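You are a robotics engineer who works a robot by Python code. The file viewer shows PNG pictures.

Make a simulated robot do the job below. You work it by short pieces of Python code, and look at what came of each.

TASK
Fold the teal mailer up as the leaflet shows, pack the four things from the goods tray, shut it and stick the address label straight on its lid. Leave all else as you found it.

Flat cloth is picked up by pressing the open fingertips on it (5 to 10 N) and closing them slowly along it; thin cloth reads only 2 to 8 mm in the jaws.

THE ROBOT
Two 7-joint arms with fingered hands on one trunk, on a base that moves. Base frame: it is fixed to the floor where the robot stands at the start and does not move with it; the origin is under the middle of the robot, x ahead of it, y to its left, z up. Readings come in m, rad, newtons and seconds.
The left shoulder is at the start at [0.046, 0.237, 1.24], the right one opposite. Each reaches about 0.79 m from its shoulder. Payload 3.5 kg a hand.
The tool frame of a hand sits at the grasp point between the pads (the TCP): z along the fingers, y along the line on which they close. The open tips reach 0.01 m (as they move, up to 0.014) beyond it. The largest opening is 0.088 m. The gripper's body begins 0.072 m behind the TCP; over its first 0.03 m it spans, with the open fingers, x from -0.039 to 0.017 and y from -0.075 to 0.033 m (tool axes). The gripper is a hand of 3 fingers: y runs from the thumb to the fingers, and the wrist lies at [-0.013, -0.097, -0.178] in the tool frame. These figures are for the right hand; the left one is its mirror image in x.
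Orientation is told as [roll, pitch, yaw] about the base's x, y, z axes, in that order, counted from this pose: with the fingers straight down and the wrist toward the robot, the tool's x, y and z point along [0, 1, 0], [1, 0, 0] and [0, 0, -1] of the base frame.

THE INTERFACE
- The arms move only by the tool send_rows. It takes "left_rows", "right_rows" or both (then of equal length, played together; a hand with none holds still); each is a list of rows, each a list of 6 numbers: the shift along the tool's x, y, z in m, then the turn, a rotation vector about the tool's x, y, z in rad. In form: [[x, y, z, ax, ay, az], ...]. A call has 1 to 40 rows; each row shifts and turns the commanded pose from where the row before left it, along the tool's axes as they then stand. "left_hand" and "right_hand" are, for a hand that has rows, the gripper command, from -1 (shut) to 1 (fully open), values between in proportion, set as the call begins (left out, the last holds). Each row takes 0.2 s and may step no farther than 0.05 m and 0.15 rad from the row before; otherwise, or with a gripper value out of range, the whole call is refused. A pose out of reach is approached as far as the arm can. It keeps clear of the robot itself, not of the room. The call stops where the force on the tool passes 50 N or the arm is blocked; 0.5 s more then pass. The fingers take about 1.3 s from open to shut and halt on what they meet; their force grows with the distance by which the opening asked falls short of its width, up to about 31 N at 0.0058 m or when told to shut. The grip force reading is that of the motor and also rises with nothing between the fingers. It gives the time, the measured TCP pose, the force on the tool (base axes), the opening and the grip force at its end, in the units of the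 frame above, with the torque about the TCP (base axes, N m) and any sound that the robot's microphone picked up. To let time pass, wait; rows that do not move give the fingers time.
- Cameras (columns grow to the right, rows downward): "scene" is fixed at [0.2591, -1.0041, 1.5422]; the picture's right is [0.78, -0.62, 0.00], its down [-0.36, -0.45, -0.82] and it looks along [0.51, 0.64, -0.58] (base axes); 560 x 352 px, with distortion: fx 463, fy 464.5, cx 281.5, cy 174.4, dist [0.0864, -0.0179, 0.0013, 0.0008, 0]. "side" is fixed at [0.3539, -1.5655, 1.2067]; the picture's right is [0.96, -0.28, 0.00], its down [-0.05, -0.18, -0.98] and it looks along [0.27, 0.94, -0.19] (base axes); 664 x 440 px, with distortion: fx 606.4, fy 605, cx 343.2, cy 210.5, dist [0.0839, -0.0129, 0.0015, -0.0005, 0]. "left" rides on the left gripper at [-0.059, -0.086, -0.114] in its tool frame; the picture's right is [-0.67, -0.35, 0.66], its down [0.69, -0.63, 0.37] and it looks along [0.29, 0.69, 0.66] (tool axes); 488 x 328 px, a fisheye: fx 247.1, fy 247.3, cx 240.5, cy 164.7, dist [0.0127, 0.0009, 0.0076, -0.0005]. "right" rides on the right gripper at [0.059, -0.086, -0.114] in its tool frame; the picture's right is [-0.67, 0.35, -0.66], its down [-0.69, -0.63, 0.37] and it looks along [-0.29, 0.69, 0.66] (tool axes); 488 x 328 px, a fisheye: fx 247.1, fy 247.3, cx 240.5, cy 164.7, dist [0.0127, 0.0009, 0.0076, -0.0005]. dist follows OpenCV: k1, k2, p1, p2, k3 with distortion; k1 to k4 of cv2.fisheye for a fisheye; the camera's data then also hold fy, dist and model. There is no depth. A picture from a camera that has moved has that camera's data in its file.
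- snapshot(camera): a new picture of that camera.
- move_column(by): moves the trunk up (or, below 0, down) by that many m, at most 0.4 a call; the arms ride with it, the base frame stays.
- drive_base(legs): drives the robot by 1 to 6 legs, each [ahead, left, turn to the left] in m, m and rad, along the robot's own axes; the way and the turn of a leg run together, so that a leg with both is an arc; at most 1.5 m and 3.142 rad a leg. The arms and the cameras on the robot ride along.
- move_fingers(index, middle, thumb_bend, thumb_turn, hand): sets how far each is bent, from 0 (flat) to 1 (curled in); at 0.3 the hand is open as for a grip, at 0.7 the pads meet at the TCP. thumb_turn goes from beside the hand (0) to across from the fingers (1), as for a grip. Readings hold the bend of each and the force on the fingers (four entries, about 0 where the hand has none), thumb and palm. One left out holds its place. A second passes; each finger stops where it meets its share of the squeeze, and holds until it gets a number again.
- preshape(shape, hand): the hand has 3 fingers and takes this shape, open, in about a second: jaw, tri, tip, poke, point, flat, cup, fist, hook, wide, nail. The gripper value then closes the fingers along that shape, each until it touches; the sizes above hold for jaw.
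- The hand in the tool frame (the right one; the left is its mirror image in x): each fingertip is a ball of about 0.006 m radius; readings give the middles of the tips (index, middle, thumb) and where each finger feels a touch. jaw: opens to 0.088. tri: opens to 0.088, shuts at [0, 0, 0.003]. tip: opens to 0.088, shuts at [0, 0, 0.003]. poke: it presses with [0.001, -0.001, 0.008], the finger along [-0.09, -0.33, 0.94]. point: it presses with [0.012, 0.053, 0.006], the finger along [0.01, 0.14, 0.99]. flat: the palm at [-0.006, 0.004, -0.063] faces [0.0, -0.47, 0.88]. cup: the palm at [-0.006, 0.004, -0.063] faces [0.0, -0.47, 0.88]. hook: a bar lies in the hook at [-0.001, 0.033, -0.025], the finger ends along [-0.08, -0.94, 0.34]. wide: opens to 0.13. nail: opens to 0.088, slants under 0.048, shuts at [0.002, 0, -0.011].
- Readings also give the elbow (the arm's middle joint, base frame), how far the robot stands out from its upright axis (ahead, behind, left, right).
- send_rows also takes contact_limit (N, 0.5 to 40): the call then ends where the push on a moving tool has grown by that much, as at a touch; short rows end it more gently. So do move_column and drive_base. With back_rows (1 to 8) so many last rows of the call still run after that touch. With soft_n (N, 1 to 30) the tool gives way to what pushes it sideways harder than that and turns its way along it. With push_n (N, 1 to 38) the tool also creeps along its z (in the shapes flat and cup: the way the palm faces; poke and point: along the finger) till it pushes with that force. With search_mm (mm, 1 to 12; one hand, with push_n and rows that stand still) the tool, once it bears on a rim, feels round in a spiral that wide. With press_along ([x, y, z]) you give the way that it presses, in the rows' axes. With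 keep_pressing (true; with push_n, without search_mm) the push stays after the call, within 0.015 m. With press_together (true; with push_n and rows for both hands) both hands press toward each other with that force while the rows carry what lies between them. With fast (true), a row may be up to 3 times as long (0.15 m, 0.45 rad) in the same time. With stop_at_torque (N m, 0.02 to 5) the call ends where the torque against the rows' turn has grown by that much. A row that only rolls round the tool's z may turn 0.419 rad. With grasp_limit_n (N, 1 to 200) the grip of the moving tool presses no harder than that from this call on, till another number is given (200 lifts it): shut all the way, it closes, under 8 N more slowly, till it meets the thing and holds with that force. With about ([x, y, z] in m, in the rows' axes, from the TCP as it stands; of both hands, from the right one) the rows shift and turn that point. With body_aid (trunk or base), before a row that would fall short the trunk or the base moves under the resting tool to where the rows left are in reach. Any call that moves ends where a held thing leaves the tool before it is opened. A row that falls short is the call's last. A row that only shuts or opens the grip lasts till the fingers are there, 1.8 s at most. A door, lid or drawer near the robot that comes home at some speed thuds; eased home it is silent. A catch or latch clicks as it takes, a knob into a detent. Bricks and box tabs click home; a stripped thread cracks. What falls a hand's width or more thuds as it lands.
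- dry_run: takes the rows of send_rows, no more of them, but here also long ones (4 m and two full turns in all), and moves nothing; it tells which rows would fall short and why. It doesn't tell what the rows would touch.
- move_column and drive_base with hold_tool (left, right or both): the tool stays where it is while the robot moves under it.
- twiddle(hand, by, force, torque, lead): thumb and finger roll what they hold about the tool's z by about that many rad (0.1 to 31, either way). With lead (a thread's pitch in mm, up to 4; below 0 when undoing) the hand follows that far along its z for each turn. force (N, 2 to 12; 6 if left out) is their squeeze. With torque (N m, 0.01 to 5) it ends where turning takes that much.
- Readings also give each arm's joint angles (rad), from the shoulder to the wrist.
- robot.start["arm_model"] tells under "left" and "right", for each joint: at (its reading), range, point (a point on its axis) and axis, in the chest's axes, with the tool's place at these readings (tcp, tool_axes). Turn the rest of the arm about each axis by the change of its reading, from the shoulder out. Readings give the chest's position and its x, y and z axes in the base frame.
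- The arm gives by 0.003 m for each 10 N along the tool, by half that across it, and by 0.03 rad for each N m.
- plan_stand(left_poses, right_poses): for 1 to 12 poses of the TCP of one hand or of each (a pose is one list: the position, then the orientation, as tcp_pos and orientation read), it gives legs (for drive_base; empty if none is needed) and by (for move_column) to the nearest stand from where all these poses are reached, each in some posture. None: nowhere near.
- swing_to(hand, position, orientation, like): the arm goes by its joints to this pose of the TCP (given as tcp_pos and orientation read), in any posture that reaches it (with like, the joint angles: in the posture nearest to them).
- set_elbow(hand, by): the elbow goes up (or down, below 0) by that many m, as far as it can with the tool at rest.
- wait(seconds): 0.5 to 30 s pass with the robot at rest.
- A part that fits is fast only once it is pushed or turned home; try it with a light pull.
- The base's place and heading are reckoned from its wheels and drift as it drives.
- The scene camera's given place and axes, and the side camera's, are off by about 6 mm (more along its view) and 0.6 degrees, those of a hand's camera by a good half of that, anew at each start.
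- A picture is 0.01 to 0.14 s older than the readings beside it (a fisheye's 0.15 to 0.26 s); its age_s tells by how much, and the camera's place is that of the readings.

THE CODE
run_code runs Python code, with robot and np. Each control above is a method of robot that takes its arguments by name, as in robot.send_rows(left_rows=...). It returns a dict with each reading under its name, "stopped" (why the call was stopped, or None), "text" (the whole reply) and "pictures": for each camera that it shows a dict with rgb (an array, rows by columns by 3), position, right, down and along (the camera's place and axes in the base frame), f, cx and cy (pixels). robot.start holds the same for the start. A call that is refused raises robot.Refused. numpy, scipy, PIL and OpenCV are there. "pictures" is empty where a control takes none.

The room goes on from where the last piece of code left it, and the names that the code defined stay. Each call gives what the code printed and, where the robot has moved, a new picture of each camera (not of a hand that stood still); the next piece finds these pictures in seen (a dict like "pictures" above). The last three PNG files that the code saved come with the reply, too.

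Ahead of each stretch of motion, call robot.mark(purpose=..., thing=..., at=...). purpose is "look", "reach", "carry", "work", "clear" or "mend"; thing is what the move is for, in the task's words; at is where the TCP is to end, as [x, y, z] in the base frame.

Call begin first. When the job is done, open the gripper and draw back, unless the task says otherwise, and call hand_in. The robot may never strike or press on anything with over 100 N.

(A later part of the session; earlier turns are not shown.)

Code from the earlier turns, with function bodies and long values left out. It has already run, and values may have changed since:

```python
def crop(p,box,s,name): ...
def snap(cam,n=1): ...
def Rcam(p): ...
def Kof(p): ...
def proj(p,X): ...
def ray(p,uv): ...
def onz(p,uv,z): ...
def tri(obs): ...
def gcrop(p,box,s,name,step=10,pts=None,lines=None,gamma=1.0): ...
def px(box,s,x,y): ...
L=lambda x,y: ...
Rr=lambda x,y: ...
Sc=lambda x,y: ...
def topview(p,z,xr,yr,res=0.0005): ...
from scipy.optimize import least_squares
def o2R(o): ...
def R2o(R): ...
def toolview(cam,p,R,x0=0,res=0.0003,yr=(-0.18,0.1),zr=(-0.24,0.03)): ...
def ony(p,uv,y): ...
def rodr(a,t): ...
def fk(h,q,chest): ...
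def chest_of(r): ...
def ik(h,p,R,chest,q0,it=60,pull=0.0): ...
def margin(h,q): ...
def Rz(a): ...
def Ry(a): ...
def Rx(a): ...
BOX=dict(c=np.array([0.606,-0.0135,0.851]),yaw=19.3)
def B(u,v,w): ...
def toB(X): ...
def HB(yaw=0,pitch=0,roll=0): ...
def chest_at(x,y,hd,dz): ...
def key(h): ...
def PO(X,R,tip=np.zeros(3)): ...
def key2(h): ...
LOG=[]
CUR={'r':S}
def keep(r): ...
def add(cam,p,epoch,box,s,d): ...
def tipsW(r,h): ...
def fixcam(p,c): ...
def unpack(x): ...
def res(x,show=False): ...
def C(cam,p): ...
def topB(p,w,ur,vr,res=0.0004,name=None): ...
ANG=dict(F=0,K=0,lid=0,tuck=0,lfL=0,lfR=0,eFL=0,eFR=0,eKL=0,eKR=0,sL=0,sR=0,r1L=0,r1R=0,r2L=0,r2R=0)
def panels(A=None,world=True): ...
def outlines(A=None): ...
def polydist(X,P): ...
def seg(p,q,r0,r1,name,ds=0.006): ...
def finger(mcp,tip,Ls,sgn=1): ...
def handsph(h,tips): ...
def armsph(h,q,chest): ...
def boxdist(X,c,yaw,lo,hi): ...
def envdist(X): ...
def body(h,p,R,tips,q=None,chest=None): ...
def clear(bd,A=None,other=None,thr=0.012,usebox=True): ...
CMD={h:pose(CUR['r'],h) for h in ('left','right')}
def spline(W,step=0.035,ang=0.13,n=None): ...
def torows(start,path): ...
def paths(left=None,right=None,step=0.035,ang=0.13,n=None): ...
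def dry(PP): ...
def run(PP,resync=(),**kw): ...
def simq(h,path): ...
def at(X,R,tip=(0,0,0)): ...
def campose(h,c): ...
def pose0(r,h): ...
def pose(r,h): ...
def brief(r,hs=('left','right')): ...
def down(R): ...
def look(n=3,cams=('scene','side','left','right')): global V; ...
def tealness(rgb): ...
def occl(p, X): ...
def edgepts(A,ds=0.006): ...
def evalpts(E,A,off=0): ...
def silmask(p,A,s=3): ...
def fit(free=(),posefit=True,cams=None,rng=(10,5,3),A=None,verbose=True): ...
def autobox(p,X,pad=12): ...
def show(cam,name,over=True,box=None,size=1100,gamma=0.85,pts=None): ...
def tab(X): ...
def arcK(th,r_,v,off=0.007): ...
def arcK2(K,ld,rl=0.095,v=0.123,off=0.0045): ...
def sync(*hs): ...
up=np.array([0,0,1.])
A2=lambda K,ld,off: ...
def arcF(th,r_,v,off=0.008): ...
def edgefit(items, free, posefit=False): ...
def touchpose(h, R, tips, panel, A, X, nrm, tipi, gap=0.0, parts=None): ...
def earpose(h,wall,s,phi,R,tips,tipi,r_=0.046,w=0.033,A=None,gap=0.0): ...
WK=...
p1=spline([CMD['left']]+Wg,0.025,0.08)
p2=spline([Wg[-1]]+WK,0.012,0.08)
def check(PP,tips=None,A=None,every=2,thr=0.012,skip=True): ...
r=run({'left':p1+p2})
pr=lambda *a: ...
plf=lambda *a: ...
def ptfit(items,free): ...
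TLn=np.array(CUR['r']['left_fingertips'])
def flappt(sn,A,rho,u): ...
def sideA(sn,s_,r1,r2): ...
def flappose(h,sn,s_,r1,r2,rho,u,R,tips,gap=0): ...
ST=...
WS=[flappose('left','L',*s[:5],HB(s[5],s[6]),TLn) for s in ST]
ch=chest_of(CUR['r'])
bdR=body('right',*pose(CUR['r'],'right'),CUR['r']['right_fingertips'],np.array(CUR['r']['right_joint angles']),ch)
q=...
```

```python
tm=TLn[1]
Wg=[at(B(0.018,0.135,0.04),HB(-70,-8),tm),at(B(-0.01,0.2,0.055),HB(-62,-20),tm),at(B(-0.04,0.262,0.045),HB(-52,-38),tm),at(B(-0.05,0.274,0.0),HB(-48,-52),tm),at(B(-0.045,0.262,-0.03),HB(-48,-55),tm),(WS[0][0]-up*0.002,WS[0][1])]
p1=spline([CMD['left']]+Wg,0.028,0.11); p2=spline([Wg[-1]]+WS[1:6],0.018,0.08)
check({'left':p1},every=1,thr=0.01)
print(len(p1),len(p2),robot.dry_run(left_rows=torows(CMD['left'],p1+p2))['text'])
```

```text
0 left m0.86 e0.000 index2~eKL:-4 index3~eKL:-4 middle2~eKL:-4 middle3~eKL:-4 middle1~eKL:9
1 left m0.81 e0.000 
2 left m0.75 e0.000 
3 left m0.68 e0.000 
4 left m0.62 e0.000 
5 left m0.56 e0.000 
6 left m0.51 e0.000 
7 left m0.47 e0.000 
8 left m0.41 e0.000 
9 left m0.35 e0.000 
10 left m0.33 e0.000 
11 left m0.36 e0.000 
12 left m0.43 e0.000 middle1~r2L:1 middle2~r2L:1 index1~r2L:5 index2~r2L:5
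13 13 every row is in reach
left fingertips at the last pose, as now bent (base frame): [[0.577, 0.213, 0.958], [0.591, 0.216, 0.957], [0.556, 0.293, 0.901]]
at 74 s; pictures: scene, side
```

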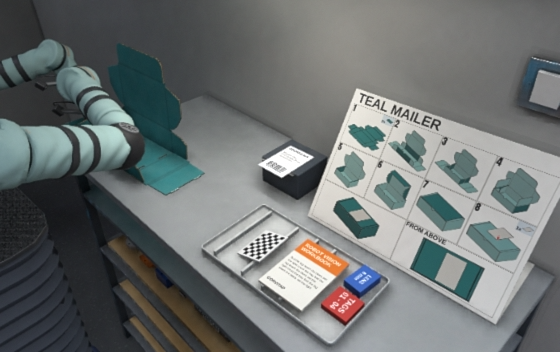

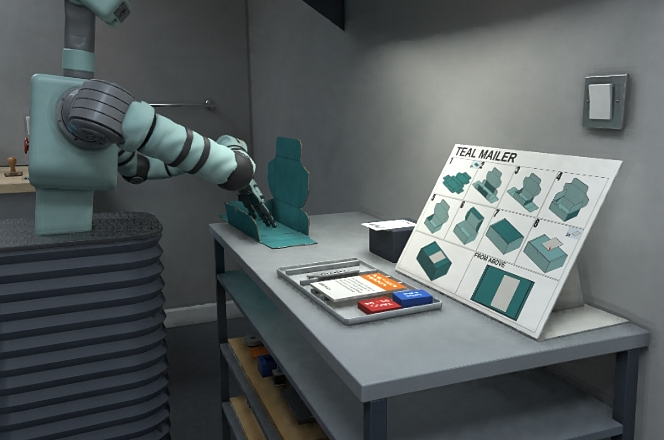

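```python
robot.mark(purpose='reach',thing='teal mailer left side wall',at=list(Wg[-1][0]))
r=run({'left':p1})
look(); fit(free=('K',),rng=(5,3))
robot.mark(purpose='work',thing='teal mailer left side wall',at=list(WS[5][0]))
WS=[flappose('left','L',*s[:5],HB(s[5],s[6]),TLn) for s in ST]
p2=spline([CMD['left']]+WS[1:6],0.018,0.08)
r=run({'left':p2}); print(r['right_force'],r['right_fingertips'])
look(); ANG.update(sideA('L',91,13,11)); fit(free=('K',),rng=(6,3)); show('scene','a.png'); show('left','b.png',box=(100,0,488,328))
```

```text
t 76.9 stopped: None
  left box [-53.  248.8 -72.1] err [ 1.2  1.3 -1.5] 0.3 Fbox [-0.1  0.3  0.7] open 0.088 ff [0.0, 0.0, 0.0, 0.0, 0.0, 0.0] q [0.11, 0.421, 0.476, 1.075, 2.573, -1.742, -1.325] elb [0.1709, 0.3068, 0.8986]
    tips box [[-37.7, 222.5, -34.1], [-26.0, 231.2, -33.2], [-70.8, 270.1, -114.0]] bend [0.3, 0.3, 0.29, 0.97]
  > right_touch: [-, [-0.0058, 0.0942, -0.0149], -]
fit [0.6049 0.1172 0.8407] 10.32 {'K': (np.float64(81.9), np.float64(0.1))} n [('scene', 191), ('side', 290), ('left', 19), ('right', 115)] rms 0.54
t 80.7 stopped: None
  left box [-11.6 138.2  91.6] err [ 0.9 -0.3  0.2] 0.1 Fbox [-1.1  1.3  0.9] open 0.0881 ff [0.3, 1.1, 0.0, 0.1, 0.1, 0.0] q [0.38, 0.764, 0.058, 1.545, 2.492, -1.733, -0.709] elb [0.2443, 0.3823, 0.9662]
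    tips box [[-10.1, 95.6, 118.7], [3.9, 96.8, 116.9], [-18.6, 179.0, 61.0]] bend [0.3, 0.31, 0.29, 0.97]
  > left_touch: [[-0.009, 0.0558, 0.0051], [0.0064, 0.0516, 0.0099], -]
  > right_touch: [-, [-0.0064, 0.0949, -0.0145], -]
[0.8, -0.3, 10.5] [[0.0103, 0.0812, -0.0204], [-0.0093, 0.0884, -0.0163], [0.034, 0.047, -0.039]]
fit [0.6066 0.1159 0.8407] 9.87 {'K': (np.float64(82.4), np.float64(0.1))} n [('scene', 188), ('side', 293), ('left', 91), ('right', 111)] rms 0.63
a.png scene (49, 17, 228, 220) 5.419
b.png left (100, 0, 488, 328) 2.835
at 81 s; pictures: scene, left, side, a.png, b.png
```

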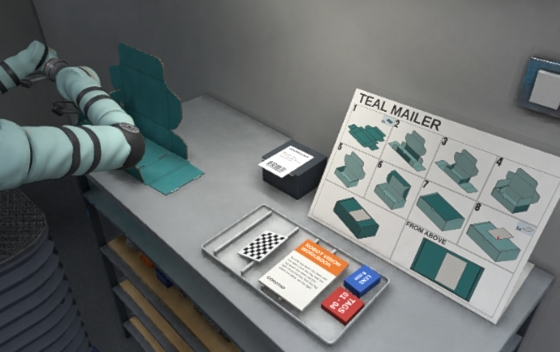

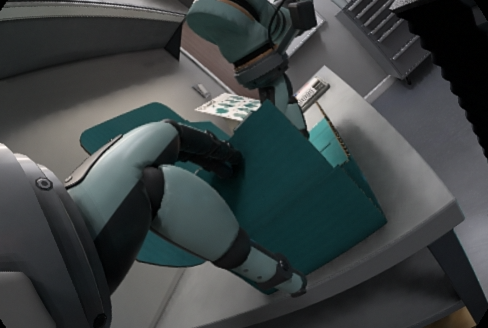

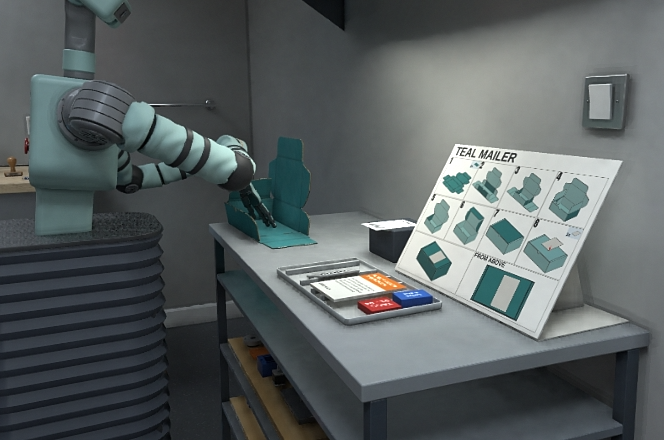

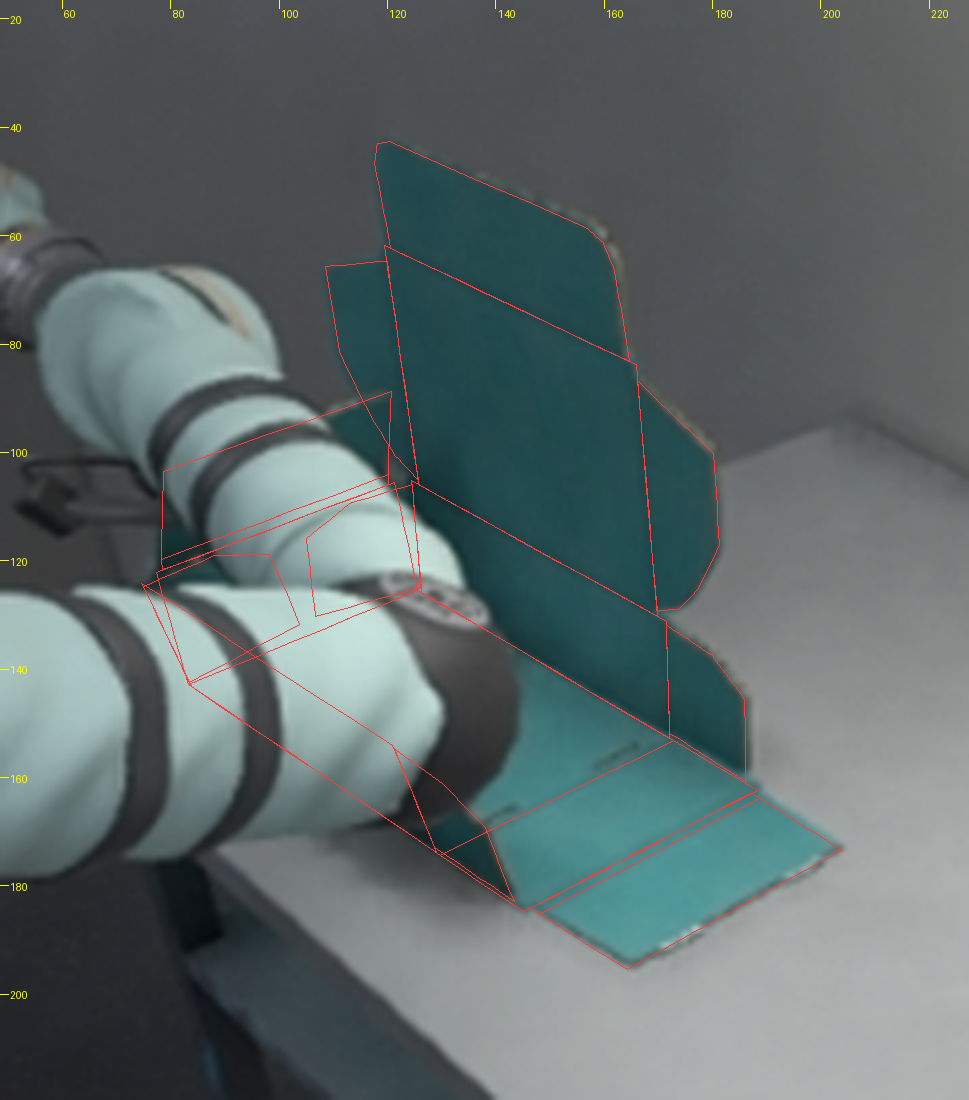

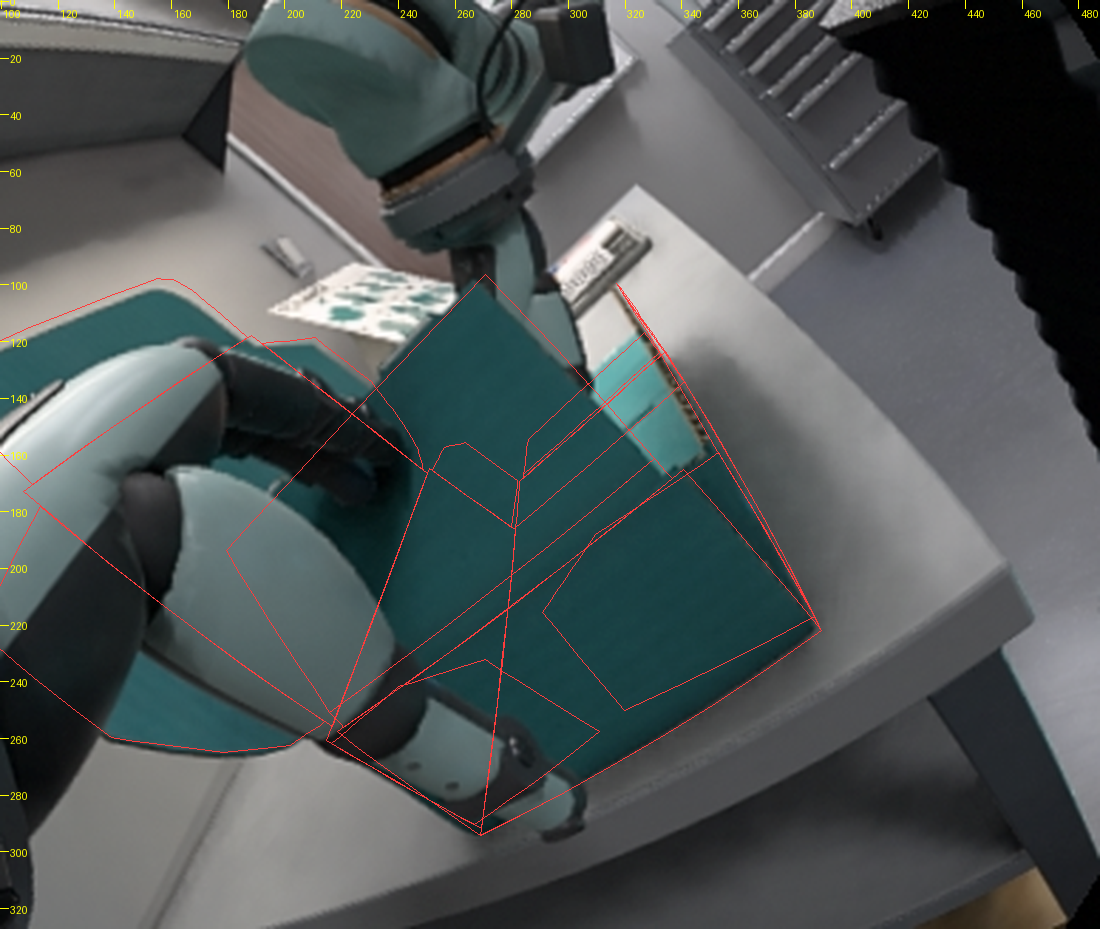

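```python
def jaw(h,g):
    m=1 if h=='right' else -1
    return np.array([[0.0047*m,g/2+0.006,0.003],[-0.009*m,g/2+0.0058,0.003],[-0.0005*m,-(g/2+0.0068),0.002]])
gv=lambda g: float(g/0.044-1)
sync('left'); T62=jaw('left',0.062)
ST2=[(92,24,19,.045,.004,-85,-33),(92,33,26,.045,.006,-88,-31),(92,43,34,.044,.007,-90,-29),(92,53,41,.043,.007,-90,-26)]
W2=[flappose('left','L',*s[:5],HB(s[5],s[6]),T62) for s in ST2]
for s,w_ in zip(ST2,W2): print(s[:3],(toB(w_[0]+T62@w_[1].T)*1000).round(0).tolist(),clear(body('left',*w_,T62),sideA('L',*s[:3]),bdR,0.01))
PP=paths(left=W2,step=0.011,ang=0.06); print(len(PP['left']))
robot.mark(purpose='work',thing='teal mailer left inner flap',at=list(W2[-1][0]))
r=run(PP,left_hand=gv(0.062)); print(r['right_force'],r['right_fingertips'],r['left_fingertips'])
look(); ANG.update(sideA('L',92,53,41)); fit(free=('K',),rng=(5,3)); show('right','a.png',box=(100,0,400,200)); show('left','b.png',box=(100,0,488,328))
```

```text
(92, 24, 19) [[-10.0, 79.0, 110.0], [4.0, 81.0, 110.0], [-10.0, 143.0, 70.0]] index3~r2L:0 middle3~r2L:1 middle2~r2L:10
(92, 33, 26) [[-8.0, 70.0, 100.0], [6.0, 70.0, 100.0], [-5.0, 134.0, 63.0]] index3~r2L:0 middle3~r2L:0
(92, 43, 34) [[-7.0, 63.0, 86.0], [7.0, 63.0, 86.0], [-2.0, 129.0, 51.0]] index3~r2L:0 middle3~r2L:0
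(92, 53, 41) [[-7.0, 61.0, 73.0], [7.0, 61.0, 73.0], [-1.0, 128.0, 41.0]] index3~r2L:0 middle3~r2L:0
7
t 82.6 stopped: None
  left box [-1.5 96.8 60.2] err [0.5 1.6 1. ] 0.4 Fbox [-1.1  1.6  2.5] open 0.062 ff [0.1, 1.8, 0.0, 0.1, 0.0, 0.0] q [0.529, 0.723, -0.122, 1.47, 2.384, -1.794, -0.707] elb [0.2883, 0.368, 0.9717]
    tips box [[-6.6, 62.1, 75.1], [7.9, 61.6, 74.0], [-1.5, 129.4, 41.2]] bend [0.41, 0.41, 0.43, 0.99]
  > left_touch: [-, [0.009, 0.0374, 0.0097], -]
  > right_touch: [-, [-0.0054, 0.0927, -0.0149], -]
[0.4, -0.3, 9.7] [[0.0103, 0.0812, -0.0204], [-0.0093, 0.0884, -0.0163], [0.034, 0.047, -0.039]] [[-0.0051, 0.0377, 0.0021], [0.0094, 0.0377, 0.0033], [0.0, -0.0376, 0.0025]]
fit [0.6054 0.1184 0.8407] 10.12 {'K': (np.float64(81.7), np.float64(0.1))} n [('scene', 192), ('side', 331), ('left', 82), ('right', 113)] rms 0.55
a.png right (100, 0, 400, 200) 3.667
b.png left (100, 0, 488, 328) 2.835
at 83 s; pictures: scene, left, side, a.png, b.png
```

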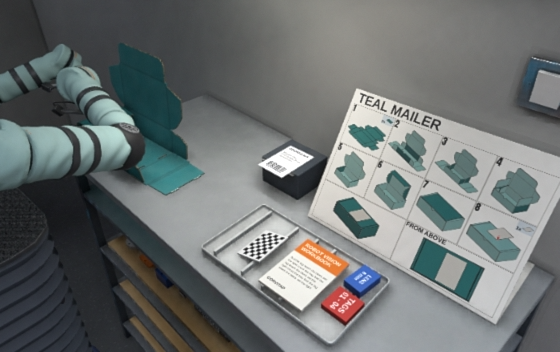

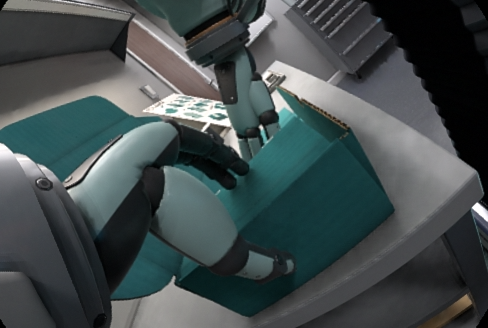

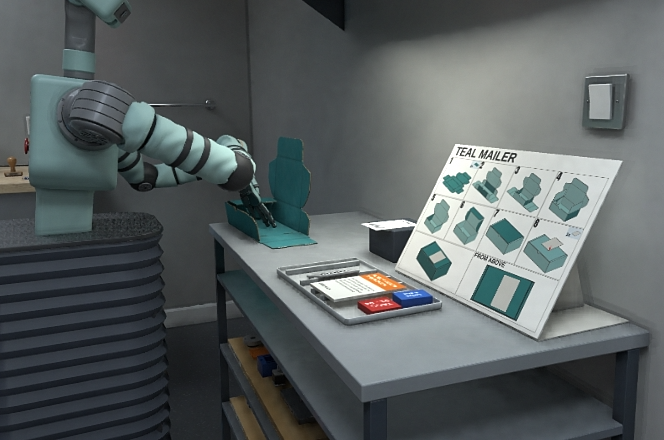

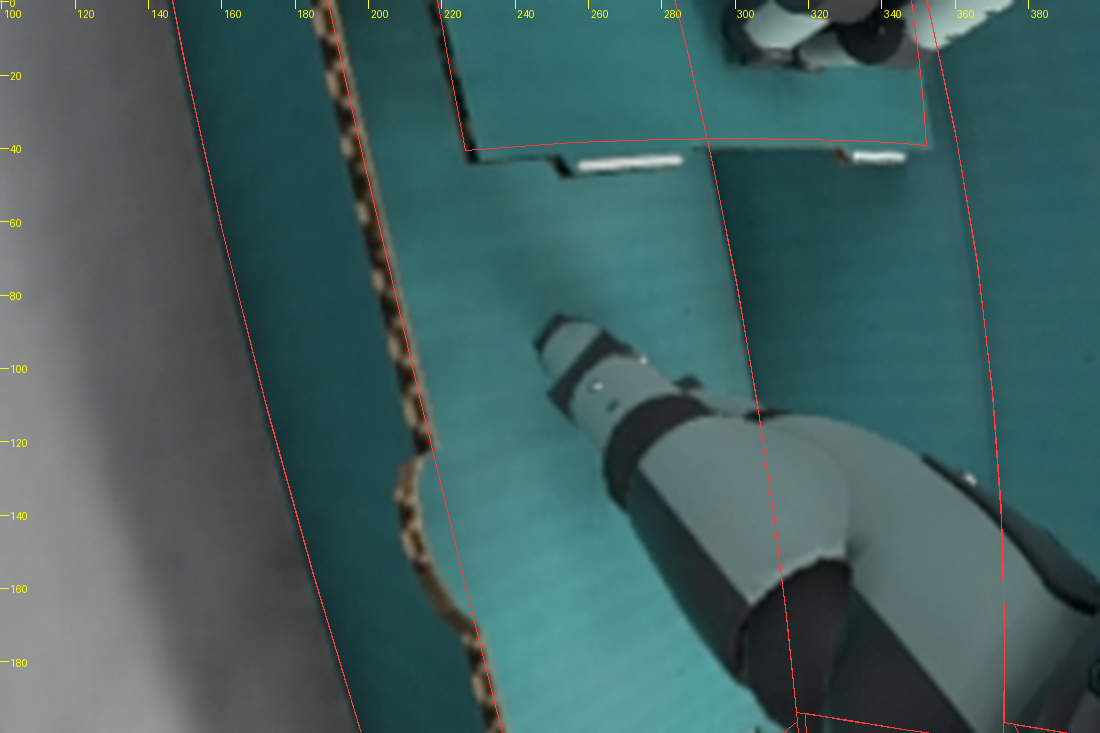

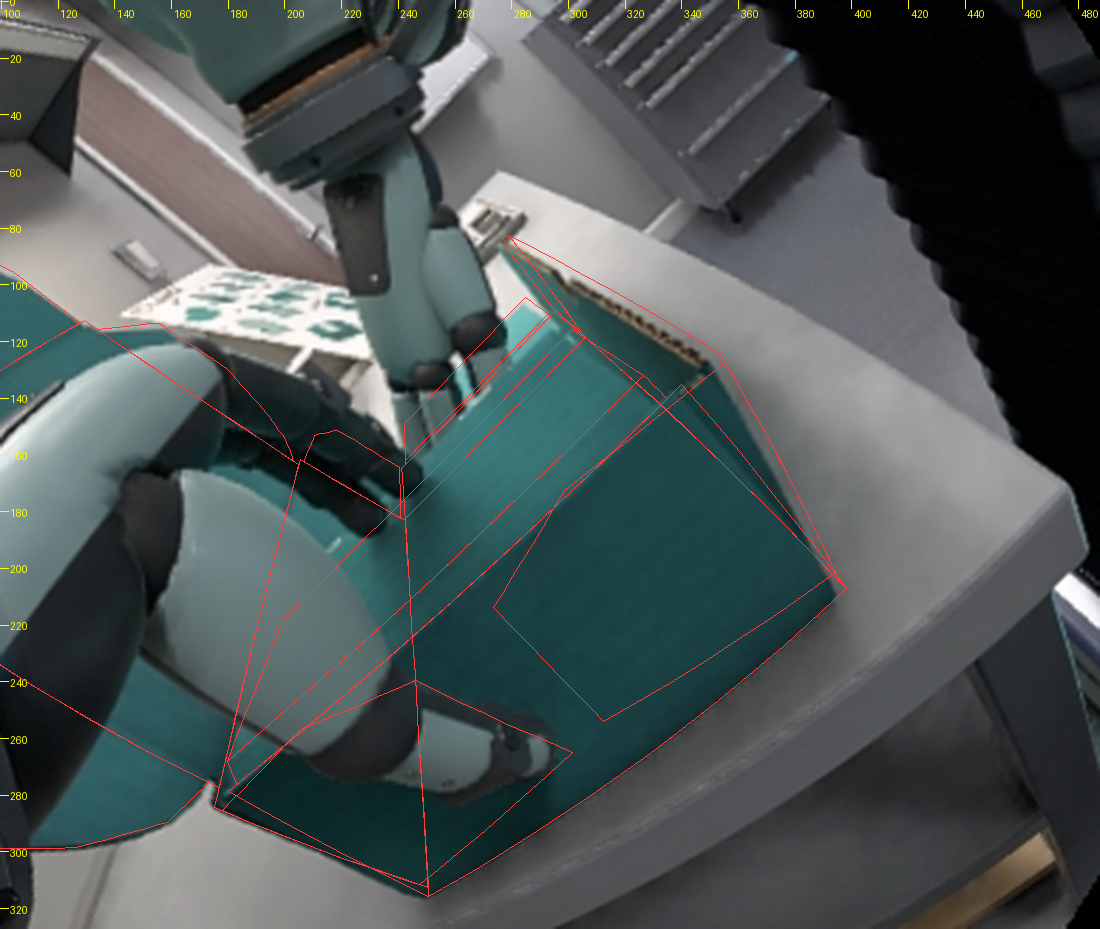

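```python
def pinchpose(h,g,pit,wth,vth=0.1205,u=0.0):
    s=1 if h=='left' else -1; R=HB(-90*s,pit); T=jaw(h,g); return at(B(u,s*vth,wth),R,T[2]),T
sync('left')
for g,pit,wth in [(0.05,-17,0.034),(0.04,-7,0.031),(0.012,0,0.029)]:
    w_,T=pinchpose('left',g,pit,wth); print(g,(toB(w_[0]+T@w_[1].T)*1000).round(0).tolist(),[ (a,clear(body('left',*w_,T),sideA('L',90,a*.55,a*.45),thr=0.001)) for a in (120,135,150,165,180)])
w1,_=pinchpose('left',0.042,-9,0.031,u=-0.001)
robot.mark(purpose='work',thing='teal mailer left inner flap',at=list(pinchpose('left',0.012,0,0.029)[0][0]))
r=run(paths(left=[w1],n=4),left_hand=gv(0.042))
look(); ANG.update(sideA('L',90,78,62)); show('right','a.png',box=(100,0,400,200)); show('left','b.png',box=(100,0,488,328))
```

```text
0.05 [[-5.0, 60.0, 51.0], [9.0, 60.0, 51.0], [-0.0, 120.0, 34.0]] [(120, 'middle3~r2L:0 index3~r2L:1'), (135, ''), (150, ''), (165, ''), (180, '')]
0.04 [[-5.0, 68.0, 36.0], [8.0, 68.0, 36.0], [-0.0, 120.0, 31.0]] [(120, 'index3~r2L:-7 middle3~r2L:-6 middle2~r2L:-2 index2~r2L:0'), (135, 'index3~r2L:-3 middle3~r2L:-3'), (150, ''), (165, ''), (180, '')]
0.012 [[-5.0, 96.0, 28.0], [9.0, 96.0, 28.0], [-0.0, 120.0, 29.0]] [(120, 'index2~r2L:-8 middle2~r2L:-7 index1~r2L:-2 middle1~r2L:-1'), (135, 'middle2~r2L:-8 index2~r2L:-6 index3~r2L:-3 middle3~r2L:-2'), (150, 'index3~r2L:-5 middle3~r2L:-4 middle2~r2L:-3 index2~r2L:-2'), (165, 'index3~r2L:-7 middle3~r2L:-6'), (180, '')]
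t 83.9 stopped: None
  left box [-2.6 93.3 35.7] err [-1.1 -0.1 -1.6] 0.6 Fbox [0.5 1.  2.8] open 0.0395 ff [2.3, 0.4, 0.0, 0.1, 2.9, 0.0] q [0.579, 0.759, -0.246, 1.58, 2.128, -1.792, -0.546] elb [0.2965, 0.3737, 0.9859]
    tips box [[-7.7, 67.0, 36.8], [7.2, 66.1, 36.9], [-2.5, 117.6, 29.8]] bend [0.52, 0.51, 0.53, 1.0]
  > left_touch: [[-0.0046, 0.0217, 0.0063], [0.01, 0.0224, 0.0061], [-0.0001, -0.0195, 0.0024]]
  > right_touch: [-, [-0.0059, 0.094, -0.0162], -]
a.png right (100, 0, 400, 200) 3.667
b.png left (100, 0, 488, 328) 2.835
at 84 s; pictures: scene, left, side, a.png, b.png
```

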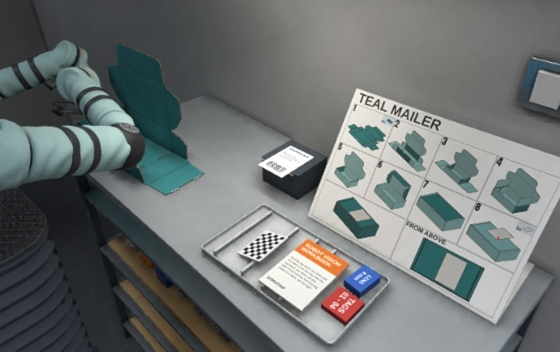

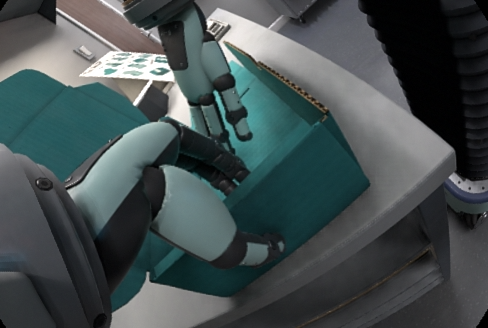

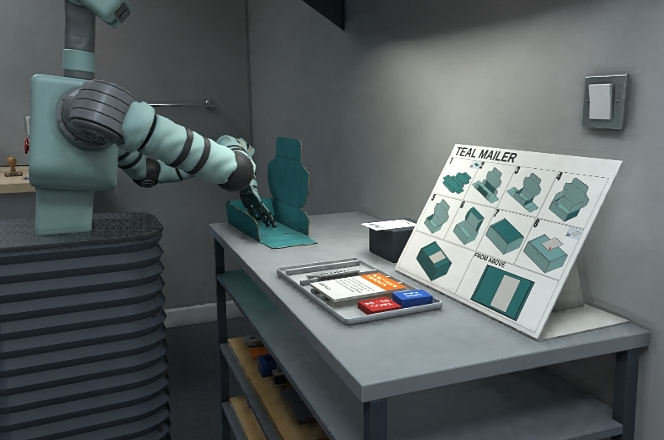

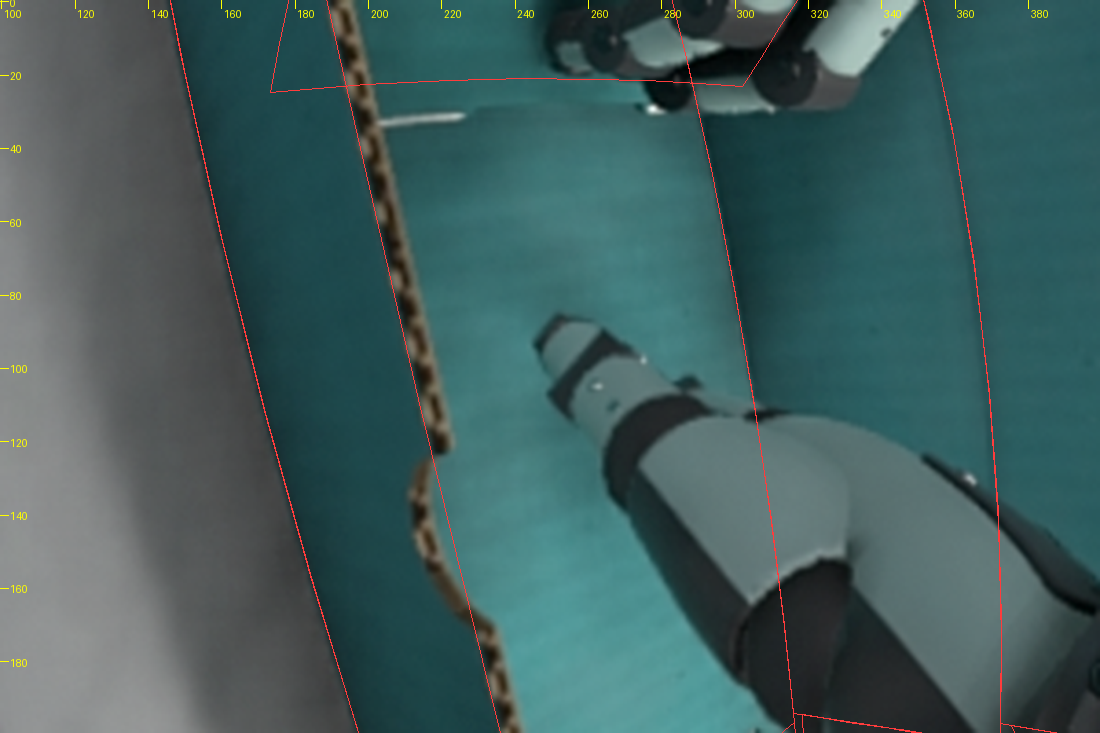

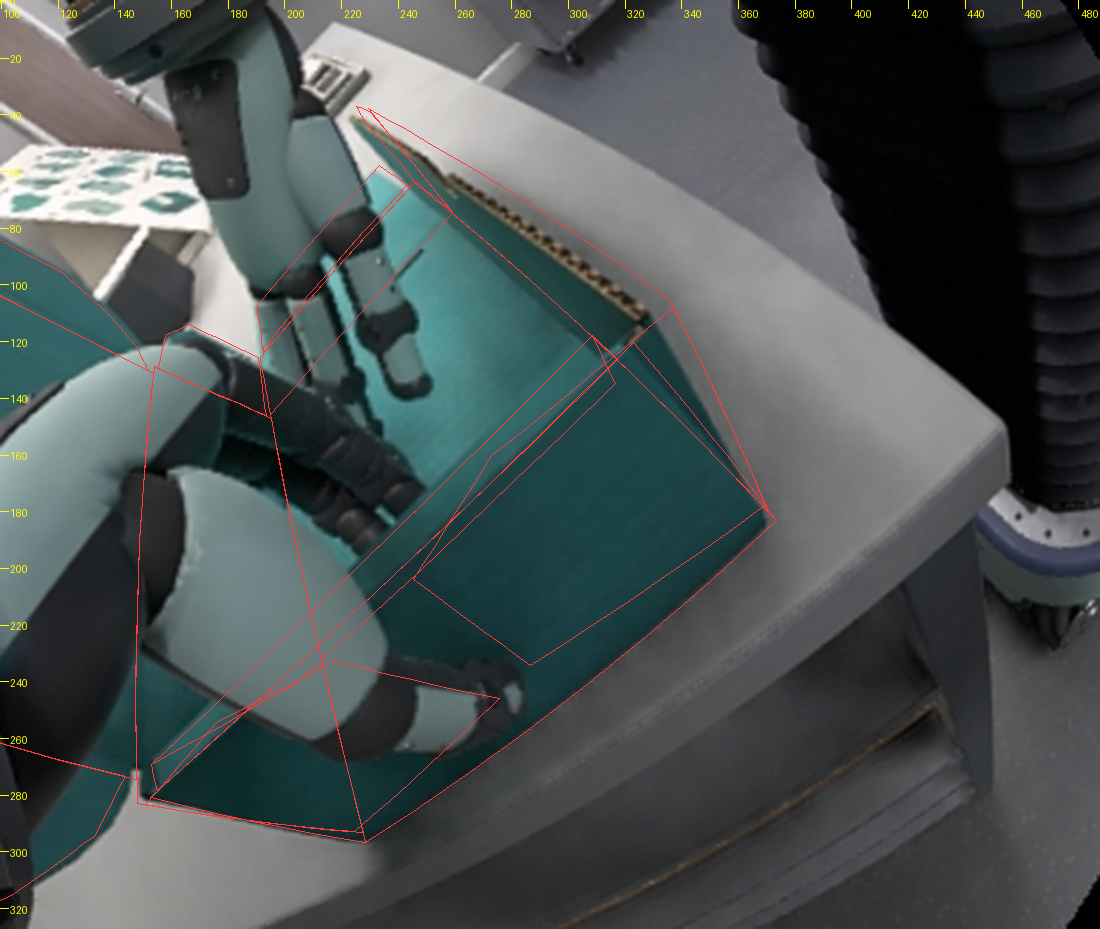

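```python
w2,_=pinchpose('left',0.010,0,0.027,vth=0.1205,u=0.0)
PP=paths(left=[w2],n=3); PP['left']+= [w2]*3
r=run(PP,left_hand=-1.0,grasp_limit_n=16); print(r['text'][-600:])
look(); ANG.update(sideA('L',90,90,90),F=86,K=85); fit(free=('K',),rng=(5,3)); show('scene','a.png'); show('left','b.png',box=(100,0,488,328))
```

```text
t 85.9 stopped: None
  left box [ -1.2 111.1  26.4] err [-0.7  2.4 -2.6] 0.3 Fbox [-0.3  3.4  2.5] open 0.0163 ff [5.7, 1.0, 0.0, 0.1, 9.5, 0.1] q [0.611, 0.798, -0.311, 1.599, 2.049, -1.822, -0.48] elb [0.3043, 0.3816, 0.9912]
    tips box [[-6.5, 102.3, 25.2], [8.2, 99.9, 25.3], [-2.2, 118.7, 25.2]] bend [0.7, 0.67, 0.64, 1.0]
  > left_touch: [[-0.005, 0.0056, 0.0003], [0.0091, 0.0057, 0.0008], [-0.0006, -0.0032, -0.0008]]
  > right_touch: [-, [-0.0074, 0.0932, -0.0139], -]
.0, 0.0, 0.0]
right_fingertips: [[0.0103, 0.0812, -0.0204], [-0.0086, 0.0883, -0.0167], [0.034, 0.047, -0.039]]
right_touch: [-, [-0.0074, 0.0932, -0.0139], -]
right_joint angles: [1.246, 0.059, -1.103, 1.379, 1.504, -2.248, 1.67]
right_elbow: [0.4978, -0.1956, 1.0452]
left joints allow a turn about the tool's z of: [2.967, -1.92]
trunk travel left (down, up): [-0.247, 0.207]
robot x, y, heading: [0.1563, -0.0788, 0.139]
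stands out: [0.538, 0.252, 0.508, 0.307]
chest position: [0.1567, -0.0741, 1.171]
chest axes: [[0.9833, 0.1404, -0.1155], [-0.1415, 0.9899, -0.0016], [0.1141, 0.0179, 0.9933]]
fit [0.6058 0.1206 0.8407] 10.01 {'K': (np.float64(83.5), np.float64(0.1))} n [('scene', 189), ('side', 326), ('left', 91), ('right', 115)] rms 0.6
a.png scene (50, 17, 227, 219) 5.446
b.png left (100, 0, 488, 328) 2.835
at 86 s; pictures: scene, left, side, a.png, b.png
```

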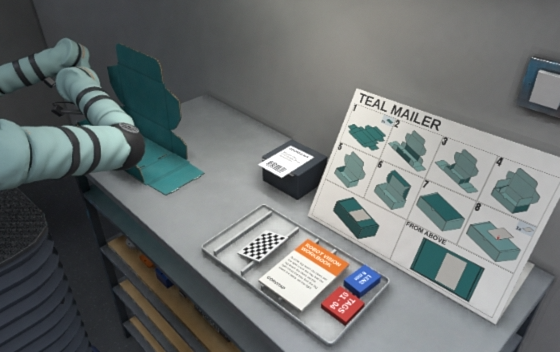

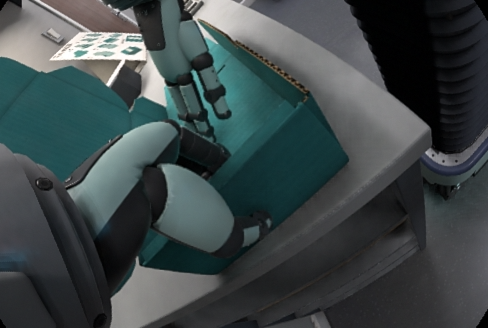

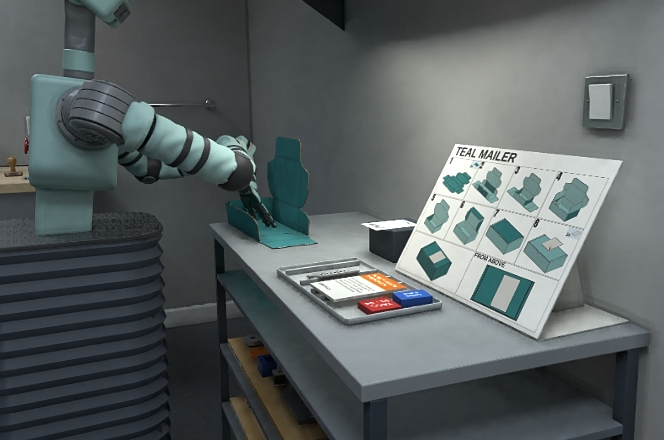

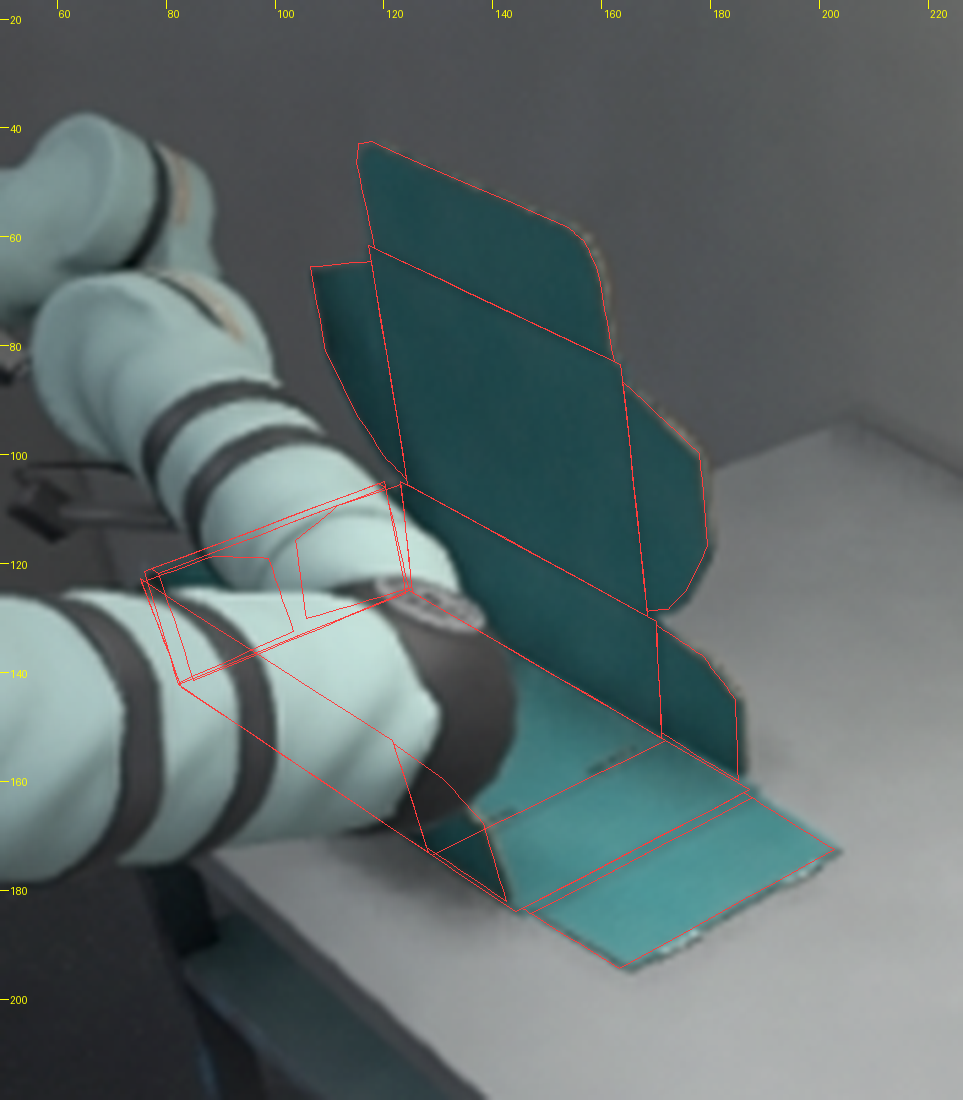

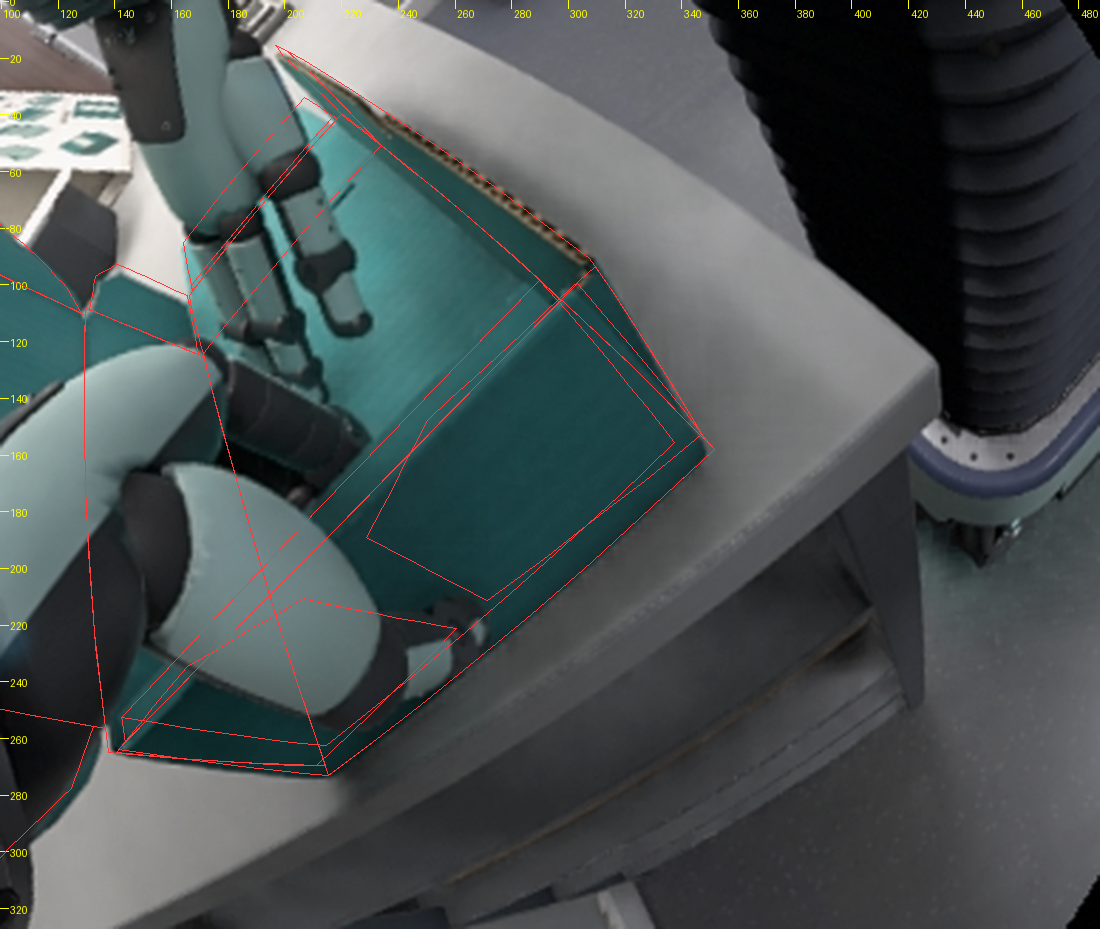

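```python
print(r['text'][:900]); print([k for k in r.keys()])
print([ (l['t'],k) for l in LOG for k in l if 'sound' in k or 'hear' in k])
look(8); gcrop(V['left'],(230,60,370,200),8,'a.png',20,gamma=0.6); gcrop(V['right'],(120,0,380,100),5,'b.png',20,gamma=0.7); gcrop(V['side'],(205,130,320,260),8,'c.png',20,gamma=0.6)
```

```text
t: 85.9
left_tcp_pos: [0.5829, 0.2278, 0.8682]
left_orientation: [-0.001, 0.003, -1.39]
left_force: [-0.9, 3.3, 2.5]
left_mean force: [-0.6, 0.0, 1.47]
left_ft_torque: [-0.01, -0.02, 0.01]
left_opening: 0.0163
left_grip_force: 15.5
left_shape: jaw
left_bend: [0.7, 0.67, 0.64, 1.0]
left_finger forces: [5.7, 1.0, 0.0, 0.1, 9.5, 0.1]
left_fingertips: [[-0.0053, 0.0088, 0.0011], [0.0094, 0.0112, 0.001], [-0.001, -0.0076, 0.0012]]
left_touch: [[-0.005, 0.0056, 0.0003], [0.0091, 0.0057, 0.0008], [-0.0006, -0.0032, -0.0008]]
left_joint angles: [0.611, 0.798, -0.311, 1.599, 2.049, -1.822, -0.48]
left_elbow: [0.3043, 0.3816, 0.9912]
right_tcp_pos: [0.558, 0.0623, 0.8669]
right_orientation: [-0.308, 0.418, 0.495]
right_force: [0.3, 0.0, 12.5]
right_mean force: [0.75, 0.23, 11.37]
right_still pressing with: 11
right_ft_torque: [0.46, -0.97, -0.04]
right_opening: 0.0
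right_grip_force: 0.2
right_shap
['stopped', 'text', 't', 'left_tcp_pos', 'left_orientation', 'left_force', 'left_mean force', 'left_ft_torque', 'left_opening', 'left_grip_force', 'left_shape', 'left_bend', 'left_finger forces', 'left_fingertips', 'left_touch', 'left_joint angles', 'left_elbow', 'right_tcp_pos', 'right_orientation', 'right_force', 'right_mean force', 'right_still pressing with', 'right_ft_torque', 'right_opening', 'right_grip_force', 'right_shape', 'right_bend', 'right_finger forces', 'right_fingertips', 'right_touch', 'right_joint angles', 'right_elbow', "left joints allow a turn about the tool's z of", 'trunk travel left (down, up)', 'robot x, y, heading', 'stands out', 'chest position', 'chest axes', 'pictures', '_pleft', '_pright']
[]
at 86 s; pictures: a.png, b.png, c.png
```

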